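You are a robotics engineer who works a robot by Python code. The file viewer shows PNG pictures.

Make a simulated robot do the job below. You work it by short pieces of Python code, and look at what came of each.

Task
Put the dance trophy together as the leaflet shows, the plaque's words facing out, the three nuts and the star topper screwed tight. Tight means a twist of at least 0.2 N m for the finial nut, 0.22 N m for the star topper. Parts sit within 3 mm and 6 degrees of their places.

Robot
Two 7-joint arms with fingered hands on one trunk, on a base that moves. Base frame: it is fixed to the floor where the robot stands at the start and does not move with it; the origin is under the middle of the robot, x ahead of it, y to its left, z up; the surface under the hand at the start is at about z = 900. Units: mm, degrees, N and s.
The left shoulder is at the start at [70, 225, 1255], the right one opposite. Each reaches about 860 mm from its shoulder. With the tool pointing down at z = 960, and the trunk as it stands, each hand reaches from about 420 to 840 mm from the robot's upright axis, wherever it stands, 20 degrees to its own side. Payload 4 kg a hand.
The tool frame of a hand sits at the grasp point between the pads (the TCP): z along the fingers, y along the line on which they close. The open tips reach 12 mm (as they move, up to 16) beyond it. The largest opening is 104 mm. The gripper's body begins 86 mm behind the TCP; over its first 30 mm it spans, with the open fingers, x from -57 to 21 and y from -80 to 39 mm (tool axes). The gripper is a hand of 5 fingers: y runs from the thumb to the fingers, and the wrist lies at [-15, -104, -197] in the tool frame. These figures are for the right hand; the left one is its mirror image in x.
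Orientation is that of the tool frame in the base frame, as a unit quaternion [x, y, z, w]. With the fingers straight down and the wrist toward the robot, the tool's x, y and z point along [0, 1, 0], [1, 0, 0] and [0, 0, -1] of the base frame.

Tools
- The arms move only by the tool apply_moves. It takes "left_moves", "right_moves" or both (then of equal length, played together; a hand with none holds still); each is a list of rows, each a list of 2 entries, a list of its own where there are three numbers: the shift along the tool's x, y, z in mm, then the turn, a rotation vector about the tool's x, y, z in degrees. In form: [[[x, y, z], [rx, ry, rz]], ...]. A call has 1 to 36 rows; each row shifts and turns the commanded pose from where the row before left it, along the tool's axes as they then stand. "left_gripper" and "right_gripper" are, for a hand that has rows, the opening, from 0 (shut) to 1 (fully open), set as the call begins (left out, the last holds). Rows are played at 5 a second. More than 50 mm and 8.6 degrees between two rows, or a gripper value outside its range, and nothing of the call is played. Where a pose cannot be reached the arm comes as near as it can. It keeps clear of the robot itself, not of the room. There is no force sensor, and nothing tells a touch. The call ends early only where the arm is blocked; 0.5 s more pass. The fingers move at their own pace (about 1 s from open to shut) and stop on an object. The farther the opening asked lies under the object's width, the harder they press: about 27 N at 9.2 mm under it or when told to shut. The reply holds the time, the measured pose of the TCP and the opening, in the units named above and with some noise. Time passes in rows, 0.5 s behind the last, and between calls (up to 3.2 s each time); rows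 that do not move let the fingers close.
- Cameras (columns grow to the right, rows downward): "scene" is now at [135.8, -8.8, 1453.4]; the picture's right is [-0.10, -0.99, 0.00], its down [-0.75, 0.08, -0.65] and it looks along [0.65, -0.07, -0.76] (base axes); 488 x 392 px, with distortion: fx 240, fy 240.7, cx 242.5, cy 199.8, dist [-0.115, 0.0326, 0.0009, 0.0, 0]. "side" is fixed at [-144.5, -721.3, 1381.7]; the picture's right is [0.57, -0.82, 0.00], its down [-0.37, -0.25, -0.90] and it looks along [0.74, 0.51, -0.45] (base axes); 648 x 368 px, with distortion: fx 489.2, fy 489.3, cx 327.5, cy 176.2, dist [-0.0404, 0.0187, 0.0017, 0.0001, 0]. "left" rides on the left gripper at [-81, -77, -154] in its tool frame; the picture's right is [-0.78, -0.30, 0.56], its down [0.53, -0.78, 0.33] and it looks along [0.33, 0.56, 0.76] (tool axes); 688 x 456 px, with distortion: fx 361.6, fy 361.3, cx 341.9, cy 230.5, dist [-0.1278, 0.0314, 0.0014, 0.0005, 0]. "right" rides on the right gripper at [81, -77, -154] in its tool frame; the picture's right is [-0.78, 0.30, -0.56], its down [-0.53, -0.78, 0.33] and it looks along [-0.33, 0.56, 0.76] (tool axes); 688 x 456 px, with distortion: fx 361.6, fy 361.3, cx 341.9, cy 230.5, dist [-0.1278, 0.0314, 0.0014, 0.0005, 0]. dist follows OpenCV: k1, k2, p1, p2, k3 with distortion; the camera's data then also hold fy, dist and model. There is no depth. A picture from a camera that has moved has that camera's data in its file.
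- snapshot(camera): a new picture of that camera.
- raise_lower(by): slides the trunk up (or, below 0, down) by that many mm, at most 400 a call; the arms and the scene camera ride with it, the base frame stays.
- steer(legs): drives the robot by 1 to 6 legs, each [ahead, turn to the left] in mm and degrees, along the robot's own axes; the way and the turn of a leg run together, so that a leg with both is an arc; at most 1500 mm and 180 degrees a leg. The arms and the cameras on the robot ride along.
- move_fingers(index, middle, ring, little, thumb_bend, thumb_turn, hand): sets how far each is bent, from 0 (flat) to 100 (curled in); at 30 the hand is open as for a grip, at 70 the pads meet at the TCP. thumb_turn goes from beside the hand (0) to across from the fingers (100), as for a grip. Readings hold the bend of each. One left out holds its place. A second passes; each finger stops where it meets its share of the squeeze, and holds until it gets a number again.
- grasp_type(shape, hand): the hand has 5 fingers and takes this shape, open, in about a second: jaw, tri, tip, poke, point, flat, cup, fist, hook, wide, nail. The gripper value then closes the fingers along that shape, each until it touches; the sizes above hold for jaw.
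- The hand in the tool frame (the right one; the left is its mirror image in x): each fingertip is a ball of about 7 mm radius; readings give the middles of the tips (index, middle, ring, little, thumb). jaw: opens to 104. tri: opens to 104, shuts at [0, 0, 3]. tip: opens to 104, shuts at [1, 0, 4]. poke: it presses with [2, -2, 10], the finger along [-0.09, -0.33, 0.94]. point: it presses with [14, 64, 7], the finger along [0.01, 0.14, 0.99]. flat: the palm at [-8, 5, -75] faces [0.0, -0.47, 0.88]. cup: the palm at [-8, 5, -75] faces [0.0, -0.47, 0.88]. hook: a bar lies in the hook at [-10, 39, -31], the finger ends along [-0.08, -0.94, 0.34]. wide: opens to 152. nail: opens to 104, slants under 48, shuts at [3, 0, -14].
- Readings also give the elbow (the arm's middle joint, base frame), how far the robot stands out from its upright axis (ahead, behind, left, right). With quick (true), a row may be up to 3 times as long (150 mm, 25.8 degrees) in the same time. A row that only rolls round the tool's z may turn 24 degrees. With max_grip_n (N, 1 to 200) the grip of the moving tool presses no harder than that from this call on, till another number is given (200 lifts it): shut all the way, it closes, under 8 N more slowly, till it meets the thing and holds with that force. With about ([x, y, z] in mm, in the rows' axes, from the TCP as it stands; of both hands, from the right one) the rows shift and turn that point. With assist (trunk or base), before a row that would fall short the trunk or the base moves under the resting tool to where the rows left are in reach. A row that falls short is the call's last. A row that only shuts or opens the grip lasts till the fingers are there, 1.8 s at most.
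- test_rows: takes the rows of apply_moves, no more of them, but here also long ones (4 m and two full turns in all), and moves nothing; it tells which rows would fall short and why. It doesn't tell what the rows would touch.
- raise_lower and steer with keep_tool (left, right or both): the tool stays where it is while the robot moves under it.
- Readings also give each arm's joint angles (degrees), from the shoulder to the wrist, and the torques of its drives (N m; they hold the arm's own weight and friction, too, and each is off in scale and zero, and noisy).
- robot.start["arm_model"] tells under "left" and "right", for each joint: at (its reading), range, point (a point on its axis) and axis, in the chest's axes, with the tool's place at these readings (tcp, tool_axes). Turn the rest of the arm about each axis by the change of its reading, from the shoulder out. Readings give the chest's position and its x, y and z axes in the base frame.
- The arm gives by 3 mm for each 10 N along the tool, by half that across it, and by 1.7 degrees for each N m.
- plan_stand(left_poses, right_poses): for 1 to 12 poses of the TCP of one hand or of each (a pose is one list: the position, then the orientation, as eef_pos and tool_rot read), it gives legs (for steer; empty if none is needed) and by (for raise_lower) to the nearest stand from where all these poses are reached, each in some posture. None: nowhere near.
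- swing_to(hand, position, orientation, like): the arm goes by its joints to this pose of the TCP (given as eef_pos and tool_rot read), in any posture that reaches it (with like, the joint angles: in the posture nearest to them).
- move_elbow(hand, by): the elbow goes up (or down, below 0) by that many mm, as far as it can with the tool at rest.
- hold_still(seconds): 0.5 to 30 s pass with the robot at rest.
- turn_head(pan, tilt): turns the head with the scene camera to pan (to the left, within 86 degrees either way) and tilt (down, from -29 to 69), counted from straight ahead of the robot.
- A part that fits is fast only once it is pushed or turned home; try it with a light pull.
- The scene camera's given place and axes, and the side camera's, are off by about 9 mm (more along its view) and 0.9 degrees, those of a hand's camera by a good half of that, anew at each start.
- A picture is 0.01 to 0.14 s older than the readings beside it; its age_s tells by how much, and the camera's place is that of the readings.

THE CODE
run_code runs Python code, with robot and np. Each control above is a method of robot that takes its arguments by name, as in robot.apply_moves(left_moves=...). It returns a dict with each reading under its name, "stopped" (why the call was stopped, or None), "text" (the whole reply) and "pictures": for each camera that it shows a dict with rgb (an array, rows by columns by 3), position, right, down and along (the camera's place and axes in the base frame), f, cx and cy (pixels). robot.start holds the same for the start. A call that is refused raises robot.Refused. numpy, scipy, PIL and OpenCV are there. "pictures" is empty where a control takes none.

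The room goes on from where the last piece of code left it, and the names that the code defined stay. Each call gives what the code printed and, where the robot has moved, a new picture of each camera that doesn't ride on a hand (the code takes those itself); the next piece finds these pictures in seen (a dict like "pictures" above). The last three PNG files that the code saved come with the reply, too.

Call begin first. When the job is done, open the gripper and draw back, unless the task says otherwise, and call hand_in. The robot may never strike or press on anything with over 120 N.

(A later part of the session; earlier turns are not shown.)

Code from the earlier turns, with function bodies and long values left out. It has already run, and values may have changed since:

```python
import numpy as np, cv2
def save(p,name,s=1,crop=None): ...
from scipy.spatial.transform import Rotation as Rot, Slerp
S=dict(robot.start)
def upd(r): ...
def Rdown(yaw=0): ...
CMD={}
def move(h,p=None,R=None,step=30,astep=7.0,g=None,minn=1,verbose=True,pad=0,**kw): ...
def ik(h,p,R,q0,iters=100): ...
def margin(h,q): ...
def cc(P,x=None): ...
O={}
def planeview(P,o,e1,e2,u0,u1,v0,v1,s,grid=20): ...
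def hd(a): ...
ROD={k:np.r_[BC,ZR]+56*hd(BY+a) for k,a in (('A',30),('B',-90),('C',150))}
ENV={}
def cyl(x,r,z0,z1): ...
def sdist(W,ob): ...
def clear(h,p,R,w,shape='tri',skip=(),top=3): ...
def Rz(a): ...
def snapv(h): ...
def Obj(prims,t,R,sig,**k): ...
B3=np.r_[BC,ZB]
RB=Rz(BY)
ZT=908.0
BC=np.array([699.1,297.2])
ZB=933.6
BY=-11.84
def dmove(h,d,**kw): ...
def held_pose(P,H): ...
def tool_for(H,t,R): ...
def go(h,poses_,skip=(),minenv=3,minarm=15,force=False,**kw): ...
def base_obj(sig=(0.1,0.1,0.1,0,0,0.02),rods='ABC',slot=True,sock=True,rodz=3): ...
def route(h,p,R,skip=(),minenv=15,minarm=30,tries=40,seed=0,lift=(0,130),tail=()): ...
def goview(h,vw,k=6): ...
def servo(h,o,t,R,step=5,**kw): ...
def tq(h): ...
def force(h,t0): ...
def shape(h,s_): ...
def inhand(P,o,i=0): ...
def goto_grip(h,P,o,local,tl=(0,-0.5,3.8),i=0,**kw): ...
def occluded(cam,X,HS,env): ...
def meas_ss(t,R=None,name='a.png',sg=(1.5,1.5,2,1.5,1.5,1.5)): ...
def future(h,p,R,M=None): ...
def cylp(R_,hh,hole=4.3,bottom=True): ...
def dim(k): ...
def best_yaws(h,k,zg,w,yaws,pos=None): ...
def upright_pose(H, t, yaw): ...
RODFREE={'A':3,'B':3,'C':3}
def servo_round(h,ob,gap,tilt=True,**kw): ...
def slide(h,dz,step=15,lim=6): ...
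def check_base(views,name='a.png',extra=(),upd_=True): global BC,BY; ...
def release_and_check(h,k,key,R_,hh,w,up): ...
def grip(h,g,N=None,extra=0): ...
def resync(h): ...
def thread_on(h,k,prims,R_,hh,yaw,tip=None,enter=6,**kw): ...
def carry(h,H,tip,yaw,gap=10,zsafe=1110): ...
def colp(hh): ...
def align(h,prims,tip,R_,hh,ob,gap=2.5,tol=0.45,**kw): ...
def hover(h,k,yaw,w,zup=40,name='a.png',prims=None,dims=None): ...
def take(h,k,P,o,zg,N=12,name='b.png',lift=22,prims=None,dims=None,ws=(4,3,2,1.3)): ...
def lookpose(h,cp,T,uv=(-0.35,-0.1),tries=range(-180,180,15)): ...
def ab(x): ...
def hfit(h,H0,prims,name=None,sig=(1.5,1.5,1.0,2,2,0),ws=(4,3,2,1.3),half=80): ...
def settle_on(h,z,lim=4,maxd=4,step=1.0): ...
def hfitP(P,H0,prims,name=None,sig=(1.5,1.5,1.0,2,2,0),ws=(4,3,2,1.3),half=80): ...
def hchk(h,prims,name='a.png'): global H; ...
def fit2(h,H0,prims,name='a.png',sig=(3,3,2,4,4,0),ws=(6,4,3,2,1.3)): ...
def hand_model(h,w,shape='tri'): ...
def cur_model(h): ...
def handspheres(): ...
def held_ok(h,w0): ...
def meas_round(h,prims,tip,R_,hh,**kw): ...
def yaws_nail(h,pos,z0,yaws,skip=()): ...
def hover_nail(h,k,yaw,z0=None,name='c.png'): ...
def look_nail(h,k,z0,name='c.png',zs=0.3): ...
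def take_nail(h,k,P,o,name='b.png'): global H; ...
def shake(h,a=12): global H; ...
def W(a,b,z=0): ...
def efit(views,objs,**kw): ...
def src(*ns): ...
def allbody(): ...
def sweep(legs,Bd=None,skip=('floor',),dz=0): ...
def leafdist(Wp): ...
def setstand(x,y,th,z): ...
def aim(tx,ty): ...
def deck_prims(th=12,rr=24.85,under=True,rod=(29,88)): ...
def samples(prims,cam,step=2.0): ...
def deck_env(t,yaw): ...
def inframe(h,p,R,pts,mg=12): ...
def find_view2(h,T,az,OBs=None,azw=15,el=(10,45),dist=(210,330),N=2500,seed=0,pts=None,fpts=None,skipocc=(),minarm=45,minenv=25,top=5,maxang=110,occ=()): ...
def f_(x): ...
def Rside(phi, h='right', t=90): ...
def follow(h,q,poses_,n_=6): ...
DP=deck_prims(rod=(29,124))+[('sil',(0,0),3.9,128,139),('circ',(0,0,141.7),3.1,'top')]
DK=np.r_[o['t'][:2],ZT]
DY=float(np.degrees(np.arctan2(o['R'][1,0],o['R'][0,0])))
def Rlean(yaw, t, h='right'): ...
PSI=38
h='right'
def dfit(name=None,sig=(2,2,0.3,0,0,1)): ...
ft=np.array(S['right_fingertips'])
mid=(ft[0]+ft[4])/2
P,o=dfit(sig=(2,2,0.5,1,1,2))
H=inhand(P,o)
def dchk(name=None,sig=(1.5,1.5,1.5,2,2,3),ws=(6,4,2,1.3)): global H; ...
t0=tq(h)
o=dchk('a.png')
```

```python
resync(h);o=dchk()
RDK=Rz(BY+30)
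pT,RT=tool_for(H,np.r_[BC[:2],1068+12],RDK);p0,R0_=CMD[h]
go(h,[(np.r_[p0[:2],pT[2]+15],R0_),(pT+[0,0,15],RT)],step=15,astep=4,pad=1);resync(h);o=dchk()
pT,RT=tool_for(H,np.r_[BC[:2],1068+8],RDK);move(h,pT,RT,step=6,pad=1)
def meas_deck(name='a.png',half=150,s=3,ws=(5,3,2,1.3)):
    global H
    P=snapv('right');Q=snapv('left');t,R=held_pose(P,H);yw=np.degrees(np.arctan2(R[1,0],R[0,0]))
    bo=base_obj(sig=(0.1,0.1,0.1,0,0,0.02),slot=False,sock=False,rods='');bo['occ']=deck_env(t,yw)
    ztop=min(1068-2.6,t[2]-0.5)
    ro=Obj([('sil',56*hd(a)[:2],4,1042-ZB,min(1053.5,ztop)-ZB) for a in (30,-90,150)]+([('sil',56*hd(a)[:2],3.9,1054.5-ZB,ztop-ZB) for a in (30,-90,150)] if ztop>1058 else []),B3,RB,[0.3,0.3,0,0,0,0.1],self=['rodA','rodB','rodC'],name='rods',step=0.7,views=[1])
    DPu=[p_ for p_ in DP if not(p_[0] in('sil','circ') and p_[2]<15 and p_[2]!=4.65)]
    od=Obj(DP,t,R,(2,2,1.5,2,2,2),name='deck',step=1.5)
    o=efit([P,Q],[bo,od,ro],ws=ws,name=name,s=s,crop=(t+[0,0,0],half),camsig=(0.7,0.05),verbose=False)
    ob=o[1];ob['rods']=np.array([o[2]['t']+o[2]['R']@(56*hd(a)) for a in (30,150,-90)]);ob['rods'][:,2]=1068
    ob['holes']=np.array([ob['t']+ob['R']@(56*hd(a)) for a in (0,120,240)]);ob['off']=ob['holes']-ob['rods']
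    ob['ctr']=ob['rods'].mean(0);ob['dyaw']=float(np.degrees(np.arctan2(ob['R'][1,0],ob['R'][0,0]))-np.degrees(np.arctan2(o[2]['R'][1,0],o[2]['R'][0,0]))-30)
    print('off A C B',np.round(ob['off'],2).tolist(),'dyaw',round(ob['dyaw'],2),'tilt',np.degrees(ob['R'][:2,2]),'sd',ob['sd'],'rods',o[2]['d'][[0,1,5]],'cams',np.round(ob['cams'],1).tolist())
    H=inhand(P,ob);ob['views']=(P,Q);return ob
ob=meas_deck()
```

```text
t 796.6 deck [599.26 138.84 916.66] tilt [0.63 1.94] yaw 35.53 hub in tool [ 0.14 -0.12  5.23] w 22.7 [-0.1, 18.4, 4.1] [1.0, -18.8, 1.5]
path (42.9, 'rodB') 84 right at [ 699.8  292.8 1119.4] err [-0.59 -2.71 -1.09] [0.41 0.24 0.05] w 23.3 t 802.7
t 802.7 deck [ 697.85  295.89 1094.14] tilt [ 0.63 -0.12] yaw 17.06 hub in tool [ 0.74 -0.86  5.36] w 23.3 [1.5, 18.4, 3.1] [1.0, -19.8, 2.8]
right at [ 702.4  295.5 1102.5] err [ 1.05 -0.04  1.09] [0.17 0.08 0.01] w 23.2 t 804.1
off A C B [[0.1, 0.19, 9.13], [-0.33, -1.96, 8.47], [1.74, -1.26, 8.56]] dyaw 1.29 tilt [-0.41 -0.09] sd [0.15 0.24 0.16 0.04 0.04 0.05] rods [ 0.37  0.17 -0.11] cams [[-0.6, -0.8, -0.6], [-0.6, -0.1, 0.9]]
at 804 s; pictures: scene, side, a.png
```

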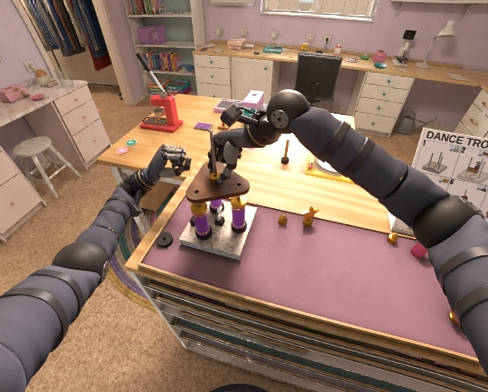

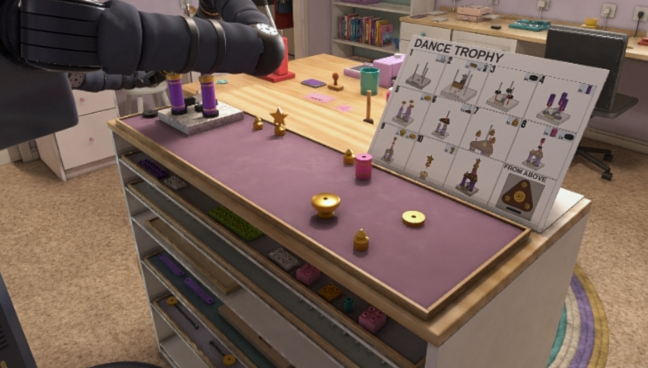

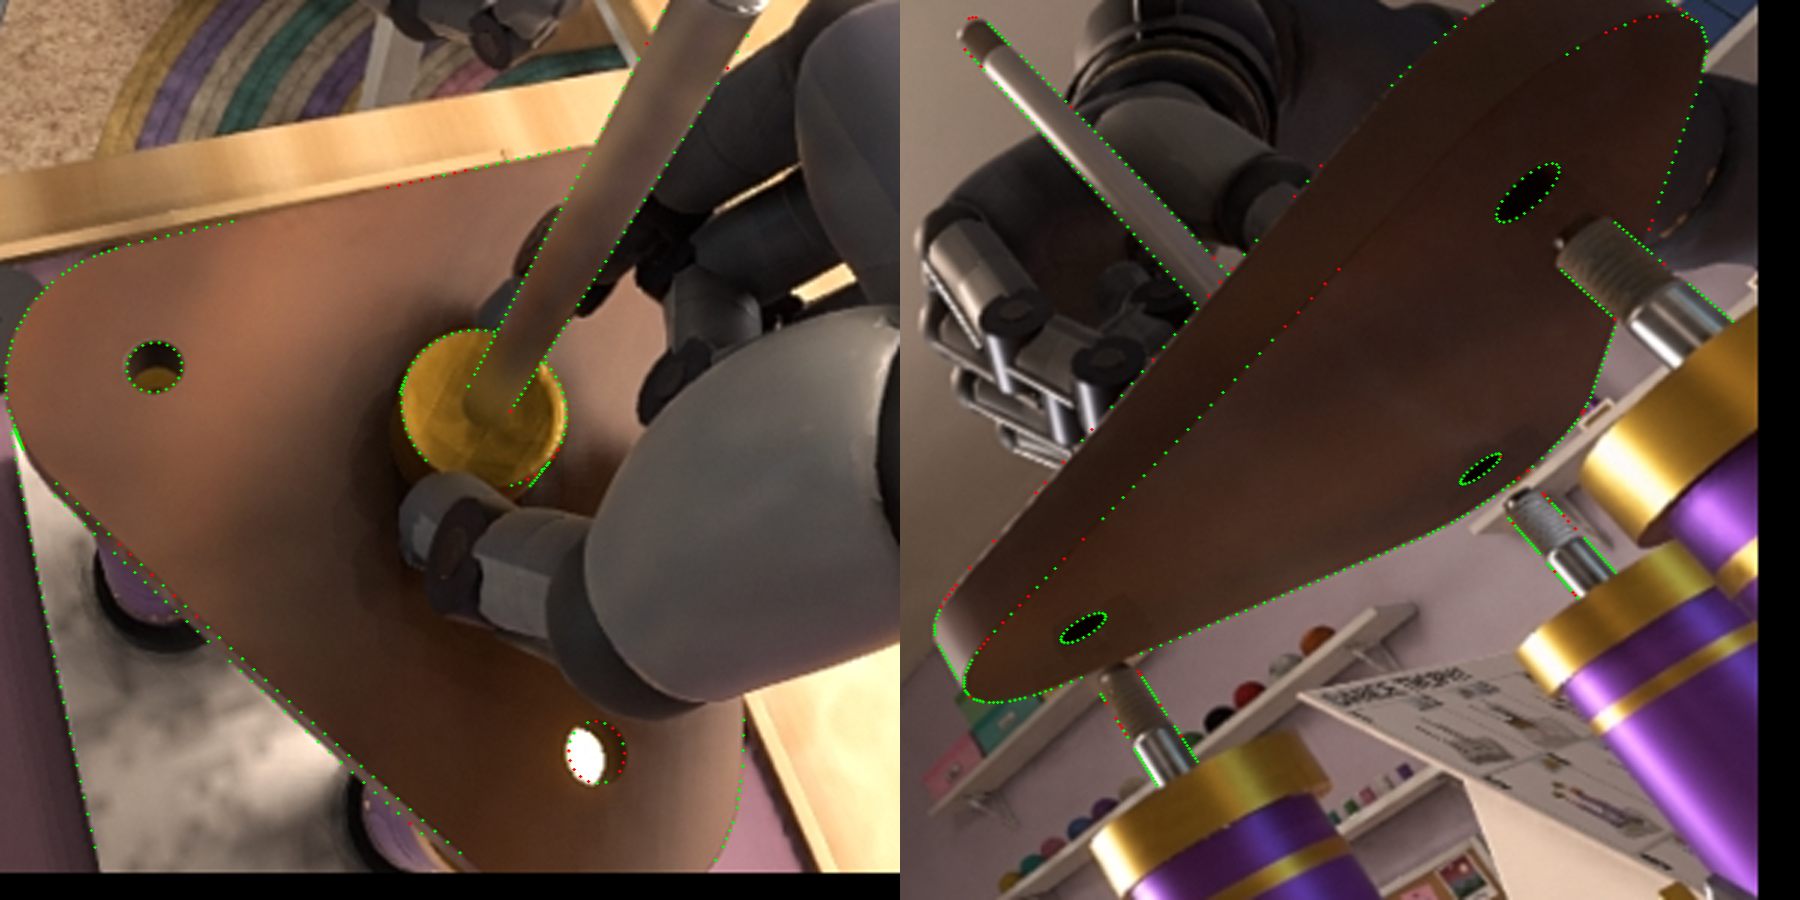

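```python
def servo_deck(ob,gap,gain=1.0):
    yw=np.degrees(np.arctan2(ob['R'][1,0],ob['R'][0,0]));Rt=Rz(yw-ob['dyaw'])
    rv=Rot.from_matrix(Rt@ob['R'].T).as_rotvec()
    if np.degrees(np.linalg.norm(rv[:2]))<0.6: rv[:2]=0
    if abs(np.degrees(rv[2]))<0.15: rv[2]=0
    Rt=Rot.from_rotvec(rv*gain).as_matrix()@ob['R'];t=ob['t']+gain*(ob['ctr']+[0,0,gap]-ob['t'])
    servo('right',ob,t,Rt,step=3,verbose=False)
servo_deck(ob,2.5)
for i in range(6):
    ob=meas_deck()
    if np.linalg.norm(ob['off'][:,:2],axis=1).max()<0.55: break
    if i<5: servo_deck(ob,2.2,0.7)
```

```text
off A C B [[0.48, 0.72, 3.52], [0.45, 0.54, 2.8], [0.62, 0.6, 3.08]] dyaw 0.11 tilt [-0.43  0.03] sd [0.14 0.24 0.16 0.04 0.04 0.05] rods [ 0.11  0.19 -0.08] cams [[-0.4, -0.7, 0.4], [-0.9, -0.1, 0.7]]
off A C B [[0.01, -0.31, 2.33], [-0.03, -0.51, 1.71], [0.16, -0.45, 1.83]] dyaw 0.12 tilt [-0.39 -0.05] sd [0.14 0.24 0.17 0.04 0.04 0.05] rods [ 0.15  0.24 -0.1 ] cams [[-0.7, -0.7, 0.4], [-0.8, -0.0, 0.7]]
at 806 s; pictures: scene, side, a.png
```

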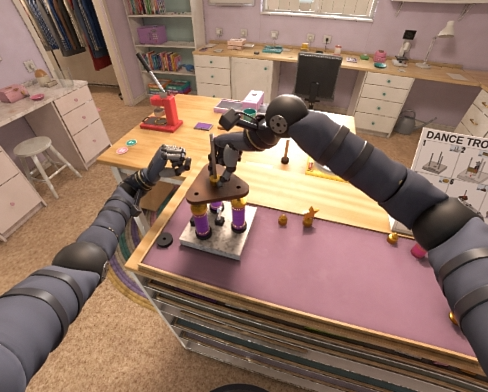

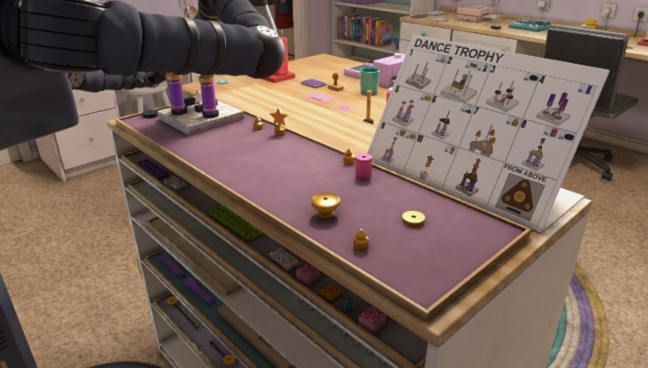

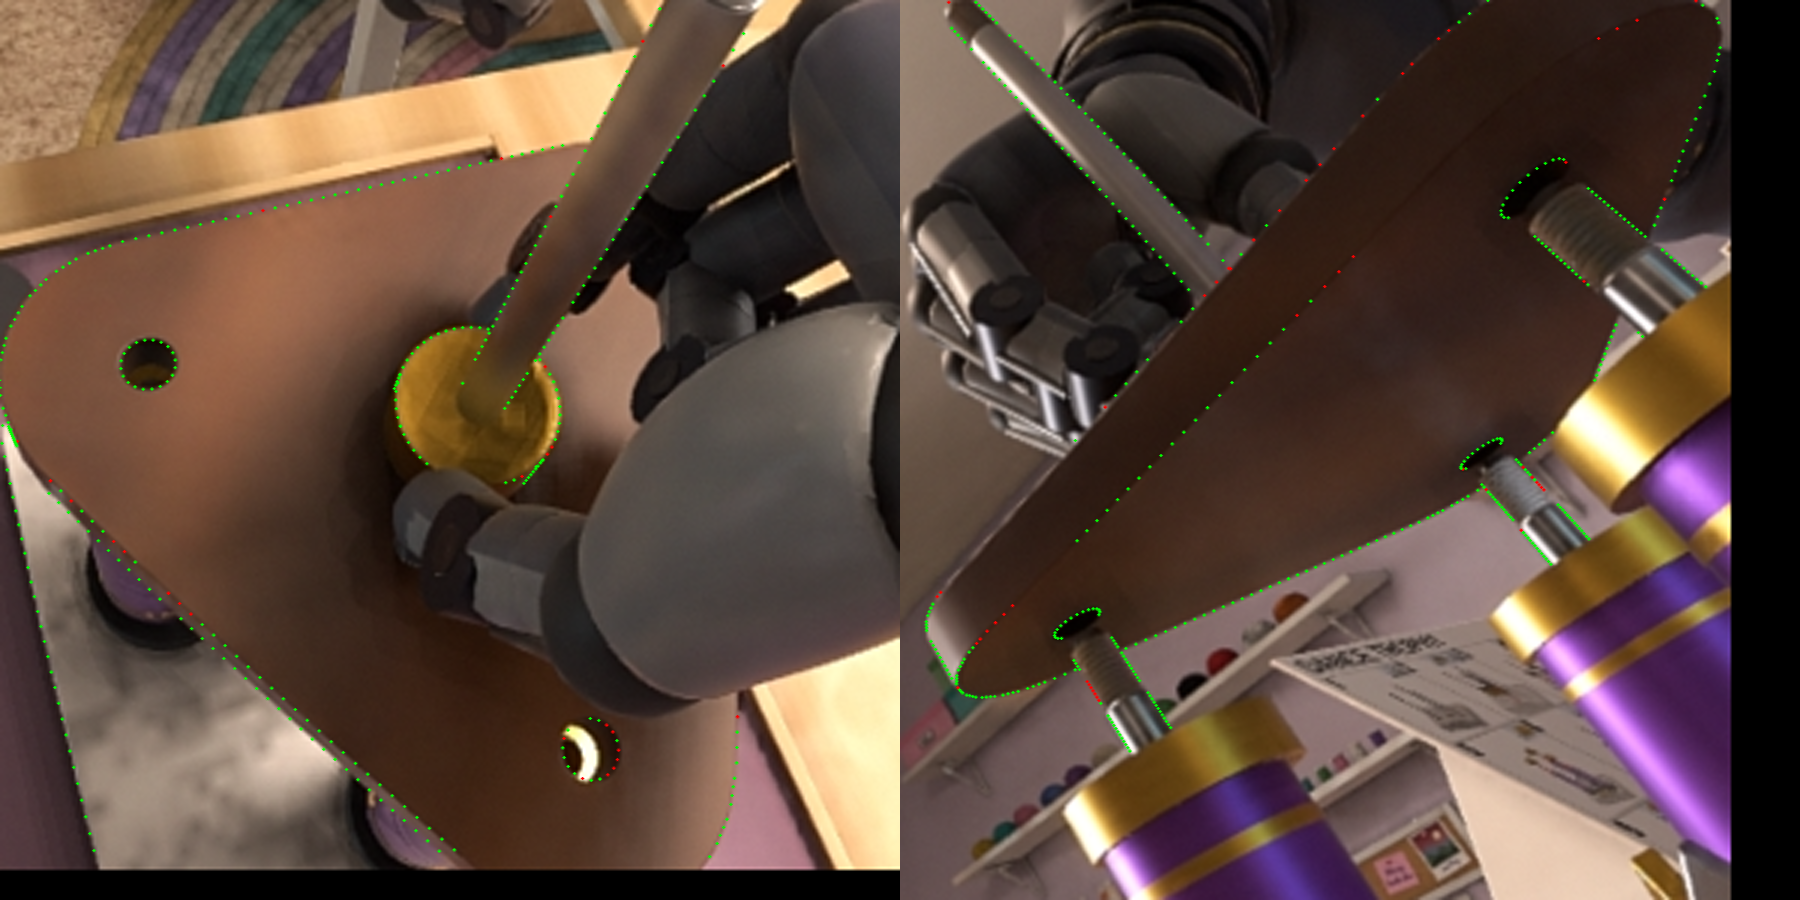

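```python
t0=tq(h);dmove(h,[0,0.2,-4],step=2,pad=1);print(force(h,t0));ob=meas_deck()
if abs(np.degrees(ob['R'][:2,2])).max()<1.5:
    dmove(h,np.r_[-0.5*ob['off'].mean(0)[:2],-4],step=2,pad=1);print(force(h,t0));ob=meas_deck()
```

```text
right at [ 700.3  296.6 1090.2] err [-0.17  0.31 -0.34] [0.05 0.04 0.01] w 23.2 t 806.6
[ 0.31  0.05 -0.13]
off A C B [[-0.06, 0.14, -2.06], [-0.08, 0.04, -2.91], [0.02, 0.08, -2.48]] dyaw 0.06 tilt [-0.49  0.1 ] sd [0.14 0.27 0.17 0.04 0.04 0.06] rods [ 0.3   0.1  -0.02] cams [[0.1, -0.6, 0.0], [-0.6, -0.1, 0.8]]
right at [ 700.9  295.4 1087.1] err [ 0.41 -0.85  0.56] [0.05 0.04 0.01] w 23.2 t 807.5
[-0.22 -0.4   0.41]
off A C B [[-0.3, 0.23, -5.71], [-0.29, 0.23, -6.49], [-0.3, 0.23, -6.07]] dyaw -0.0 tilt [-0.44  0.12] sd [0.14 0.26 0.17 0.04 0.04 0.06] rods [ 0.2   0.1  -0.01] cams [[-0.6, 0.0, -0.2], [-0.7, -0.1, 0.8]]
at 808 s; pictures: scene, side, a.png
```

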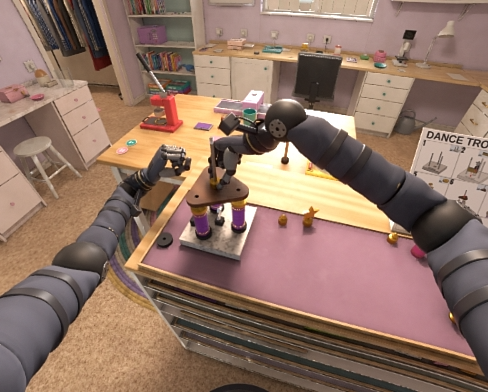

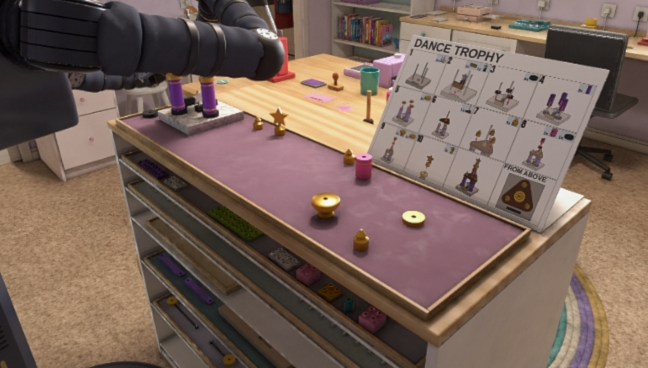

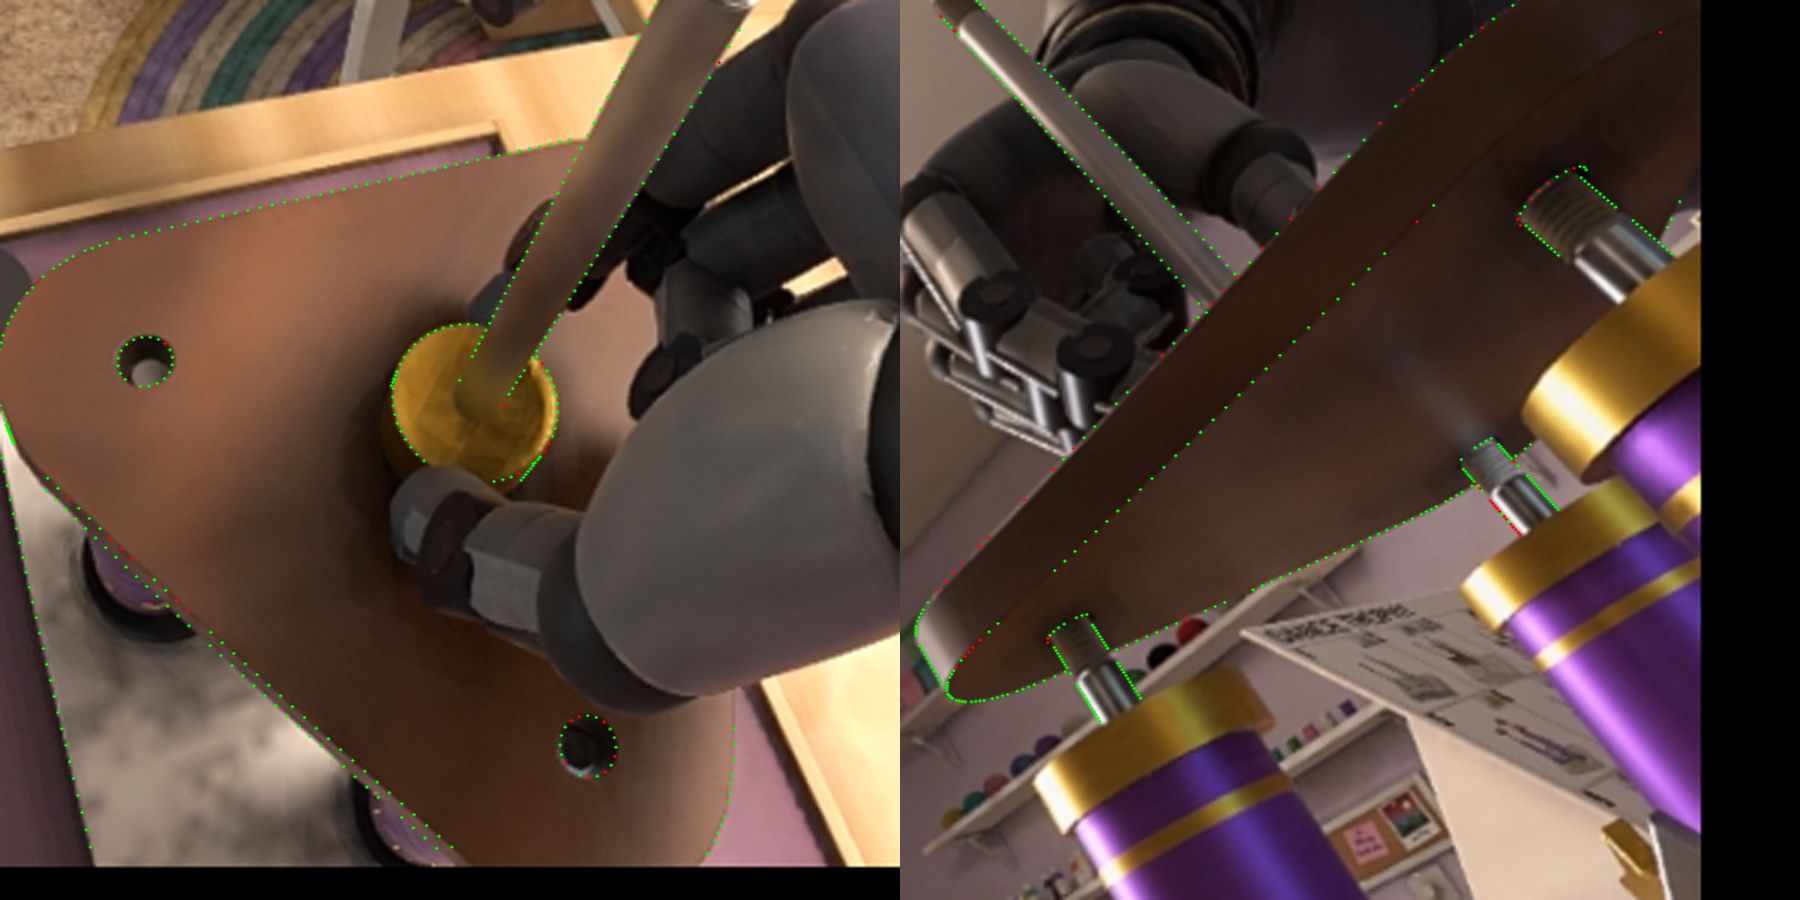

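```python
p0,R0_=CMD[h];print(clear(h,p0+[0,0,-22],R0_,23,'tip',top=4),clear(h,p0+[0,0,-22],R0_,40,'tip',top=4))
t0=tq(h)
for dz in (7,7,5):
    dmove(h,[0,0,-dz],step=3,pad=1,verbose=False);F=force(h,t0);o=dchk();print(F)
    if F[2]<-5: break
else:
    for i in range(4):
        dmove(h,[0,0,-1],step=3,pad=1,verbose=False);F=force(h,t0);o=dchk();print(F)
        if F[2]<-3: break
Q=snapv('left');save(Q,'a.png',2)
```

```text
[('rodA', 14.1), ('rodB', 19.1), ('gA', 19.8), ('gB', 22.3)] [('rodA', 9.5), ('gA', 16.3), ('rodB', 17.4), ('gB', 19.2)]
t 808.4 deck [ 699.66  296.79 1054.5 ] tilt [-0.42 -0.02] yaw 18.07 hub in tool [ 0.4  -0.8   5.35] w 23.2 [1.5, 18.4, 3.1] [0.4, -20.3, 3.4]
[ 0.05  0.45 -0.4 ]
t 809.3 deck [ 699.62  297.24 1048.97] tilt [-0.52  0.14] yaw 18.11 hub in tool [ 0.37 -0.78  5.43] w 23.2 [1.5, 18.4, 3.1] [0.4, -20.3, 3.4]
[ 0.17  1.28 -0.82]
t 810.0 deck [ 698.56  297.7  1042.78] tilt [-0.29  0.06] yaw 18.21 hub in tool [ 0.37 -0.8   5.41] w 23.2 [1.5, 18.4, 3.1] [0.4, -20.3, 3.4]
[ 0.32  0.73 -0.64]
t 810.5 deck [ 699.21  298.58 1042.02] tilt [-0.42  0.06] yaw 18.11 hub in tool [ 0.37 -0.8   5.38] w 23.2 [1.5, 18.4, 3.1] [0.4, -20.3, 3.4]
[-0.16  1.07 -0.62]
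t 811.0 deck [ 699.58  298.31 1040.58] tilt [0.05 0.05] yaw 18.1 hub in tool [ 0.42 -0.77  5.41] w 23.2 [1.5, 18.4, 3.1] [0.4, -20.3, 3.4]
[-0.48  0.56 -0.56]
t 811.5 deck [ 699.81  298.44 1040.52] tilt [0.05 0.04] yaw 18.08 hub in tool [ 0.46 -0.77  5.34] w 23.2 [1.5, 18.4, 3.1] [0.4, -20.3, 3.4]
[-0.01  1.02 -1.83]
t 812.4 deck [ 698.96  298.06 1040.59] tilt [0.01 0.06] yaw 18.15 hub in tool [ 0.76 -1.41  5.24] w 18.7 [0.5, 14.2, 4.9] [1.0, -17.3, 2.1]
[-0.67  0.37 -4.24]
at 812 s; pictures: scene, side, a.png
```

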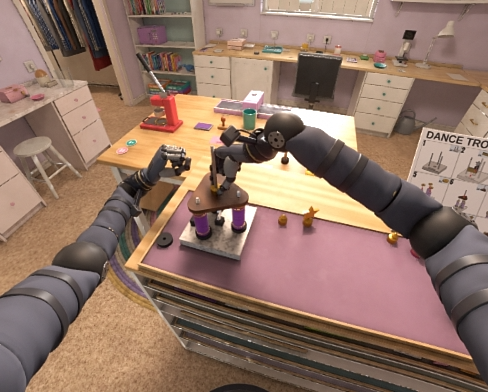

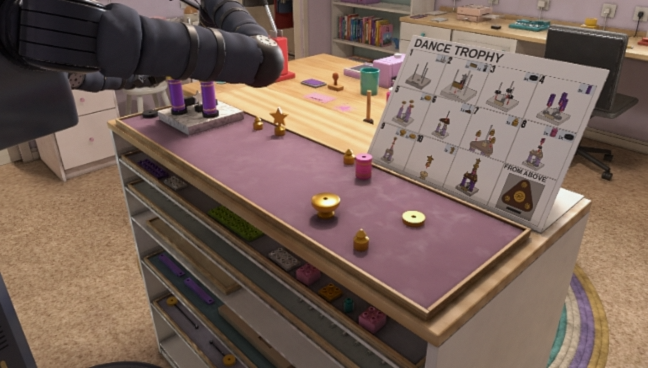

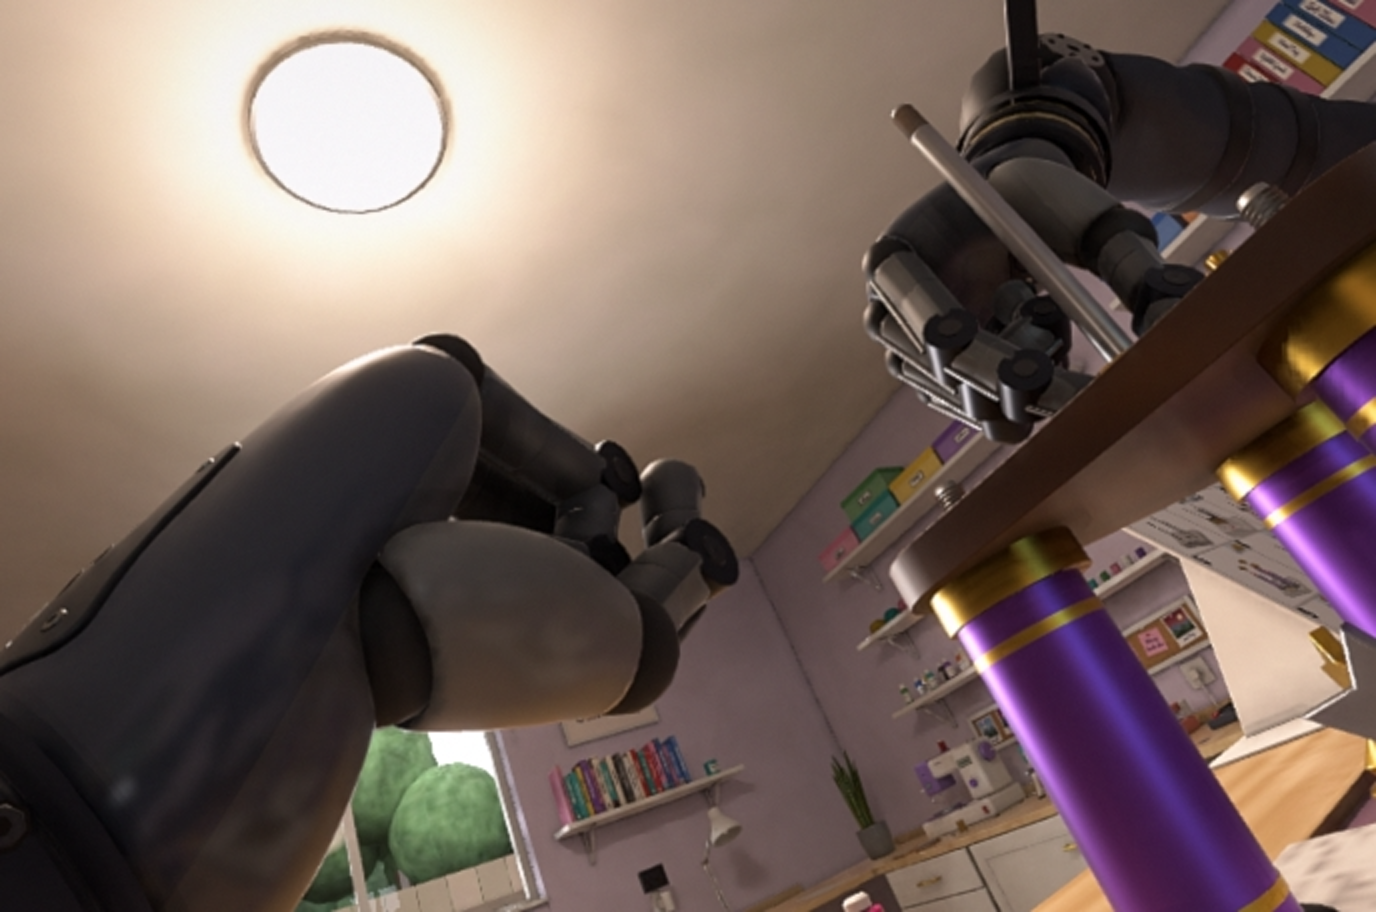

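```python
dmove(h,[0,0,1],pad=1,verbose=False);grip(h,0.37)
ZD=1040.6;DKF=np.r_[BC[:2],ZD];ENV['deck']=deck_env(DKF,BY+30)[1:];ENV['rodD']=[cyl(DKF,4,ZD,ZD+142)]
ROD['D']=np.r_[BC[:2],ZD+141.7];away=hd(PSI-90)
p0,R0_=CMD[h];go(h,[(p0+away*6+[0,0,25],R0_),(p0+away*50+[0,0,60],R0_)],step=8,pad=1,minenv=-1)
resync(h);P=snapv(h);Q=snapv('left')
o=check_base([P],extra=[Obj(DP,DKF,Rz(BY+30),[1,1,1,1,1,1],self=['deck','rodD'],name='deck',step=1.5)]);print(o[1]['t'],o[1]['d'])
```

```text
right w 40.8 [0.2, 26.0, 3.7] [-9.2, -3.5, -46.8] [0.9, -29.7, 2.7] None
path (15.7, 'deck') 70 right at [ 731.9  256.5 1123.9] err [ 0.63 -0.35 -0.64] [0.1  0.14 0.02] w 39.3 t 817.8
base shift [-0.01  0.19  0.13] sd [0.53 0.53 0.11]
deck d [-0.84  0.33  0.06  0.16  0.14]
[ 698.26  297.53 1040.66] [-0.84  0.33  0.06  0.16  0.14  0.29]
at 818 s; pictures: scene, side, a.png
```

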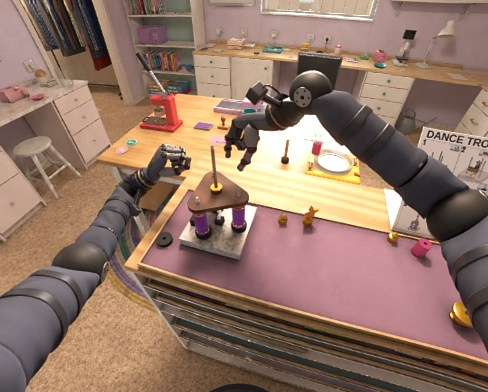

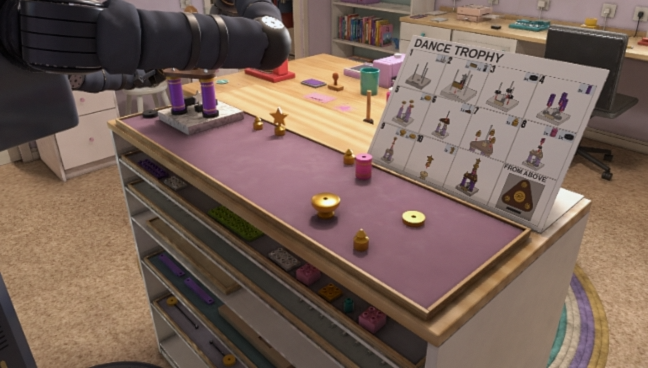

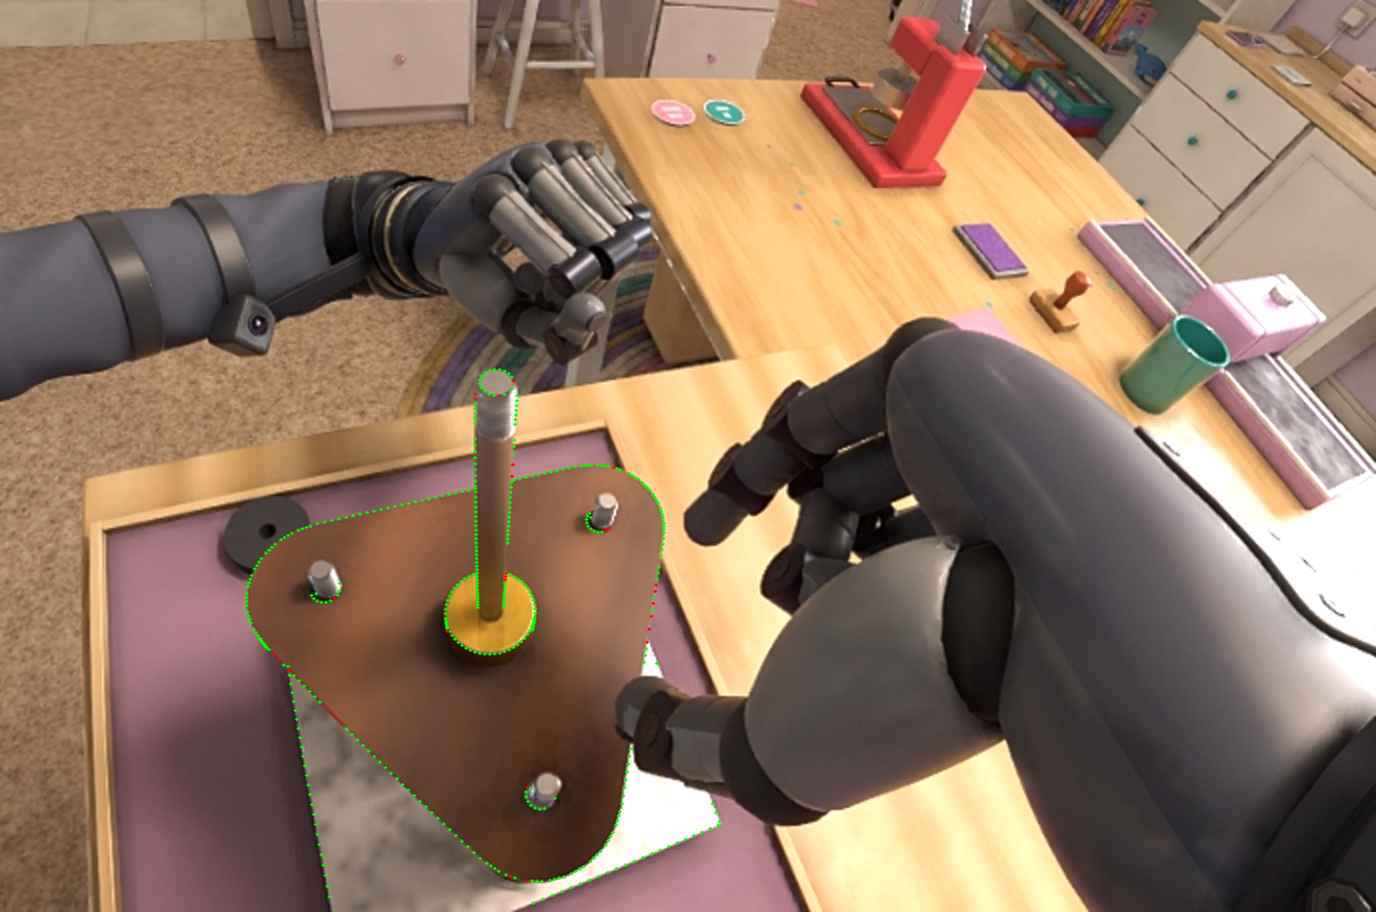

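```python
RODFREE.update(A=999,B=999,C=999)
shape('right','tri');grip('right',0.35);resync('right')
NL=np.r_[O['nL'][:2],ZT];TPp=np.r_[O['top'][:2],ZT]
NV=[]
vw=find_view2('right',NL+[0,0,20],200,azw=25,el=(18,30),dist=(170,230),pts=[NL+[0,0,5],NL+[0,0,30],TPp+[0,0,10],TPp+[0,0,60]],skipocc=('nL','top'),N=5000,top=3)
goview('right',vw);resync('right');NV.append(snapv('right'))
def sideview(P,c0,r=30,z1=45,s=12):
    d=cc(P)['position']-c0;az=np.degrees(np.arctan2(d[1],d[0]));print('el',np.degrees(np.arctan2(d[2]-20,np.hypot(d[0],d[1]))),np.linalg.norm(d))
    return planeview(P,c0,hd(az+90),np.array([0,0,-1.]),-r,r,-z1,12,s,grid=5)
save(sideview(NV[0],NL),'a.png');save(sideview(NV[0],TPp,35,80,10),'b.png')
```

```text
right w 37.4 [9.0, 25.4, 4.5] [-9.4, 24.3, 4.3] [-0.1, -26.0, 2.8] None
[ 764.63   17.01 1003.33] {'D': 172, 'az': 200, 'el': 18, 'env': 26, 'arm': 305, 'mg': 32, 'occ': 0.0, 'ang': 80}
[772.82   7.11 985.4 ] {'D': 176, 'az': 202, 'el': 28, 'env': 26, 'arm': 316, 'mg': 34, 'occ': 0.0, 'ang': 66}
[774.31   0.34 971.78] {'D': 175, 'az': 205, 'el': 28, 'env': 28, 'arm': 330, 'mg': 36, 'occ': 0.0, 'ang': 61}
{'D': 172, 'az': 200, 'el': 18, 'env': 26, 'arm': 305, 'mg': 32, 'occ': 0.0, 'ang': 80}
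path (19.0, 'top') 107 right at [ 765.2   15.1 1005.8] err [ 0.57 -1.91  2.47] [-0.   -0.09  0.22] w 37.4 t 823.4
el 19.53180028791071 173.40326529672942
el 20.380835626728697 167.0827908256524
at 823 s; pictures: scene, side, a.png, b.png
```

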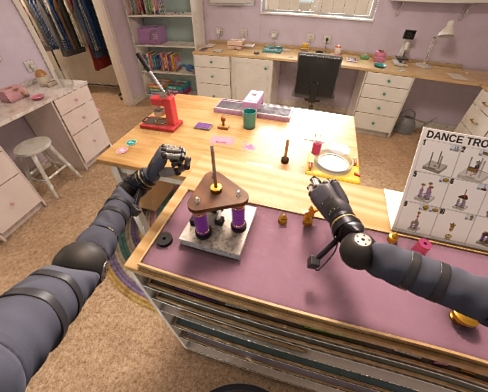

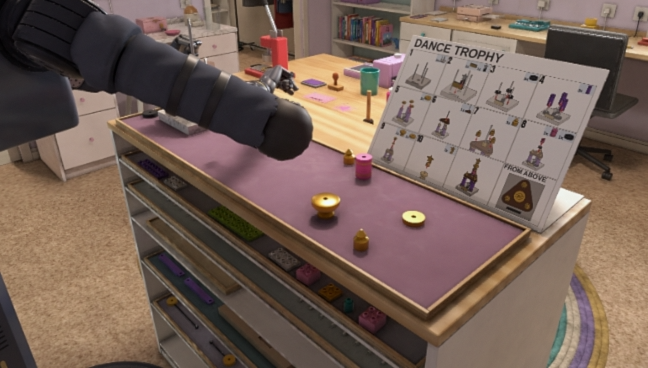

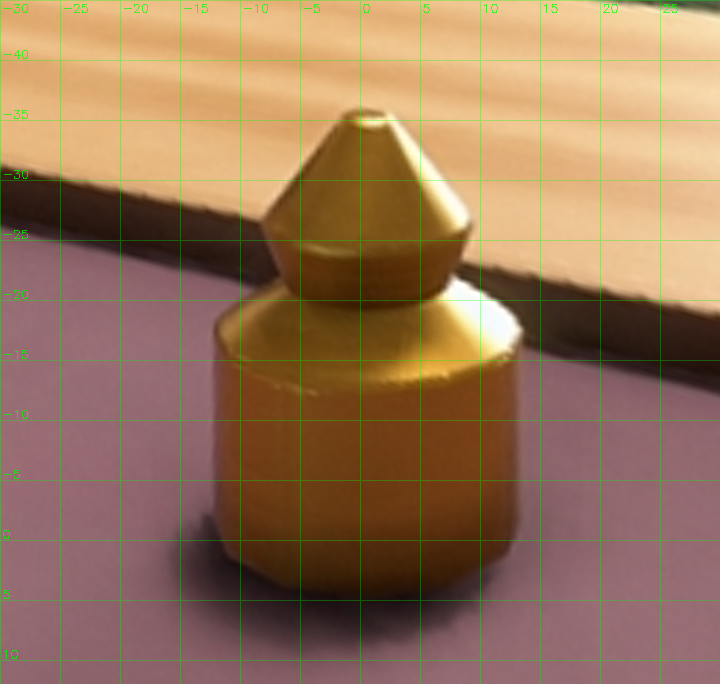

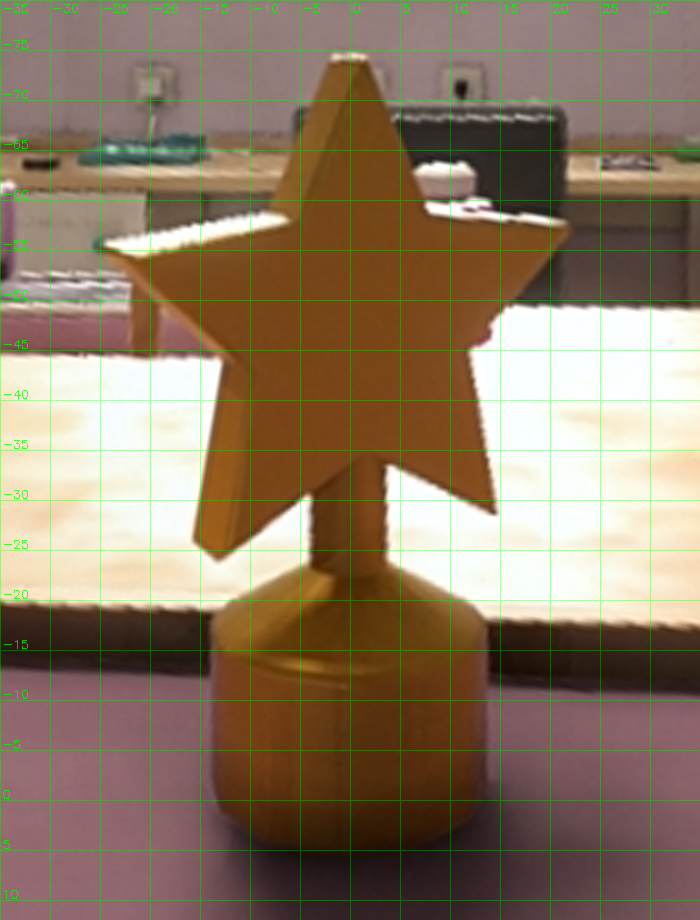

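```python
RN=12.75
NP=[('sil',(0,0),RN,0.5,16.8),('circ',(0,0,17),RN,'top'),('circ',(0,0,0),RN-0.1,'bottom'),('circ',(0,0,26.7),8.6,'top'),('circ',(0,0,35.2),2.0,'top')]
def nut_env(t): return [cyl(t,RN,t[2],t[2]+19),cyl(t,8.7,t[2],t[2]+30),cyl(t,4,t[2],t[2]+35.5)]
o=efit(NV,[Obj(NP,NL,np.eye(3),[2,2,0.3,0,0,0],self=['nL'],name='nL',step=1)],ws=(4,3,2,1.3),name='a.png',s=6,crop=(NL+[0,0,17],55))[0]
NL=np.r_[o['t'][:2],ZT];O['nL']=NL+[0,0,35];ENV['nL']=nut_env(NL)
ZK=ZD+12
for hh,k in (('right','A'),('left','A'),('right','B'),('left','C')):
    c_=np.degrees(np.arctan2(*(BC[:2]-ROD[k][:2])[::-1]));y0=c_-90 if hh=='right' else c_+90;y0=(y0+180)%360-180;row=[]
    for dy in range(-80,81,10):
        p=np.r_[ROD[k][:2],ZK+10.5+3.8];M=hand_model(hh,31,'tri');Wp=M[:,:3]@Rdown(y0+dy).T+p
        cl=(sdist(Wp,ENV['rodD'][0])-M[:,3]).min()
        q,ok=ik(hh,p,Rdown(y0+dy),[80,40,-80,100,70,-70,30] if hh=='right' else [80,30,-70,100,65,-80,50])
        row.append((round(y0+dy),round(cl),round(margin(hh,q).min()) if ok else None))
    print(hh,k,row)
print([(y,clear('right',NL+[0,0,14.3],Rdown(y),34,skip=('nL','table'),top=1)[0]) for y in range(-30,181,15)])
```

```text
cams [[-0.05, 0.01, -0.11]]
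nL t [736.42 119.71 908.04] d [ 0.72 -0.19  0.04 -0.    0.    0.  ] sd [0.54 0.51 0.26 0.   0.   0.  ] inl [(0, 105, 140)]
right A [(28, -12, 27), (38, -4, 28), (48, 4, 29), (58, 12, 29), (68, 18, 27), (78, 24, 25), (88, 28, 22), (98, 30, 17), (108, 31, 8), (118, 30, None), (128, 27, None), (138, 23, None), (148, 17, None), (158, 12, None), (168, 6, None), (178, 1, None), (188, 1, None)]
left A [(-152, 1, None), (-142, 1, 0), (-132, 6, 6), (-122, 12, 12), (-112, 17, 18), (-102, 23, 25), (-92, 27, 31), (-82, 30, 37), (-72, 31, 42), (-62, 30, 46), (-52, 28, 49), (-42, 24, 49), (-32, 18, 47), (-22, 12, 44), (-12, 4, 39), (-2, -4, 33), (8, -12, 28)]
right B [(-92, -12, 0), (-82, -4, 0), (-72, 4, 0), (-62, 12, 1), (-52, 18, 0), (-42, 24, 0), (-32, 28, 4), (-22, 30, 9), (-12, 31, 15), (-2, 30, 22), (8, 27, 28), (18, 23, 35), (28, 17, 41), (38, 12, 45), (48, 6, 45), (58, 1, 46), (68, 1, 45)]
left C [(-32, 1, 27), (-22, 1, 25), (-12, 6, 24), (-2, 12, 24), (8, 17, 20), (18, 23, 13), (28, 27, 6), (38, 30, 0), (48, 31, 1), (58, 30, 0), (68, 28, 1), (78, 24, 1), (88, 18, 1), (98, 12, 0), (108, 4, 0), (118, -4, 0), (128, -12, 1)]
[(-30, ('top', -4.6)), (-15, ('top', -1.1)), (0, ('top', 3.4)), (15, ('top', 8.4)), (30, ('top', 16.9)), (45, ('top', 17.7)), (60, ('top', 8.7)), (75, ('top', 1.8)), (90, ('top', -0.4)), (105, ('top', 6.6)), (120, ('top', 16.2)), (135, ('top', 24.1)), (150, ('top', 32.5)), (165, ('top', 40.6)), (180, ('top', 39.5))]
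at 823 s; pictures: a.png
```

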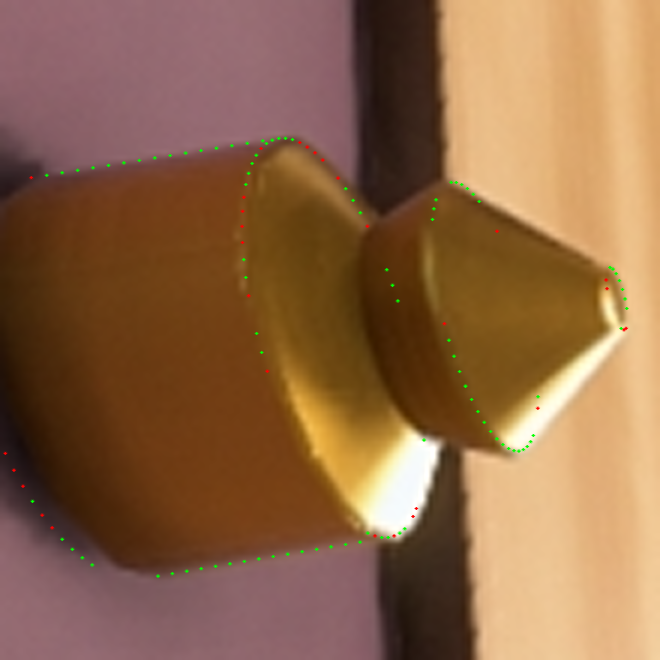

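```python
ENV['top']=[cyl(TPp,14,ZT,ZT+24),('b',TPp[:2].copy(),(111.2,25,4.5),ZT+25,ZT+60),('b',TPp[:2].copy(),(111.2,8,4.5),ZT+25,ZT+75)]
def hover_nut(h,k,yaw,name='a.png'):
    R=Rdown(yaw);t=np.r_[O[k][:2],ZT];p=t+[0,0,62]
    go(h,route(h,p+[0,0,90],R,tail=[(p,R)]),pad=1);resync(h);go(h,[(p,R)],pad=1,step=20)
    P=snapv(h);o=efit([P],[Obj(NP,t,np.eye(3),[3,3,0.3,0,0,0],self=[k],name=k,step=1)],ws=(6,4,2,1.3),name=name,s=4,crop=(t+[0,0,17],90))[0]
    O[k]=np.r_[o['t'][:2],ZT+35];ENV[k]=nut_env(np.r_[o['t'][:2],ZT]);return P,o
P,o=hover_nut('right','nL',38)
```

```text
path (20.7, 'top') 214 right at [ 735.5  119.7 1059.7] err [-0.92 -0.01 -0.3 ] [-0.15 -0.05 -0.05] w 37.4 t 825.9
path (24.0, 'nL') 214 right at [737.7 118.9 967.2] err [ 1.28 -0.81 -2.8 ] [-0.2  -0.16 -0.05] w 37.4 t 827.3
cams [[0.02, 0.0, 0.03]]
nL t [735.63 119.56 907.99] d [-0.8  -0.16 -0.01  0.   -0.    0.  ] sd [0.55 0.52 0.28 0.   0.   0.  ] inl [(0, 135, 183)]
at 827 s; pictures: scene, side, a.png
```

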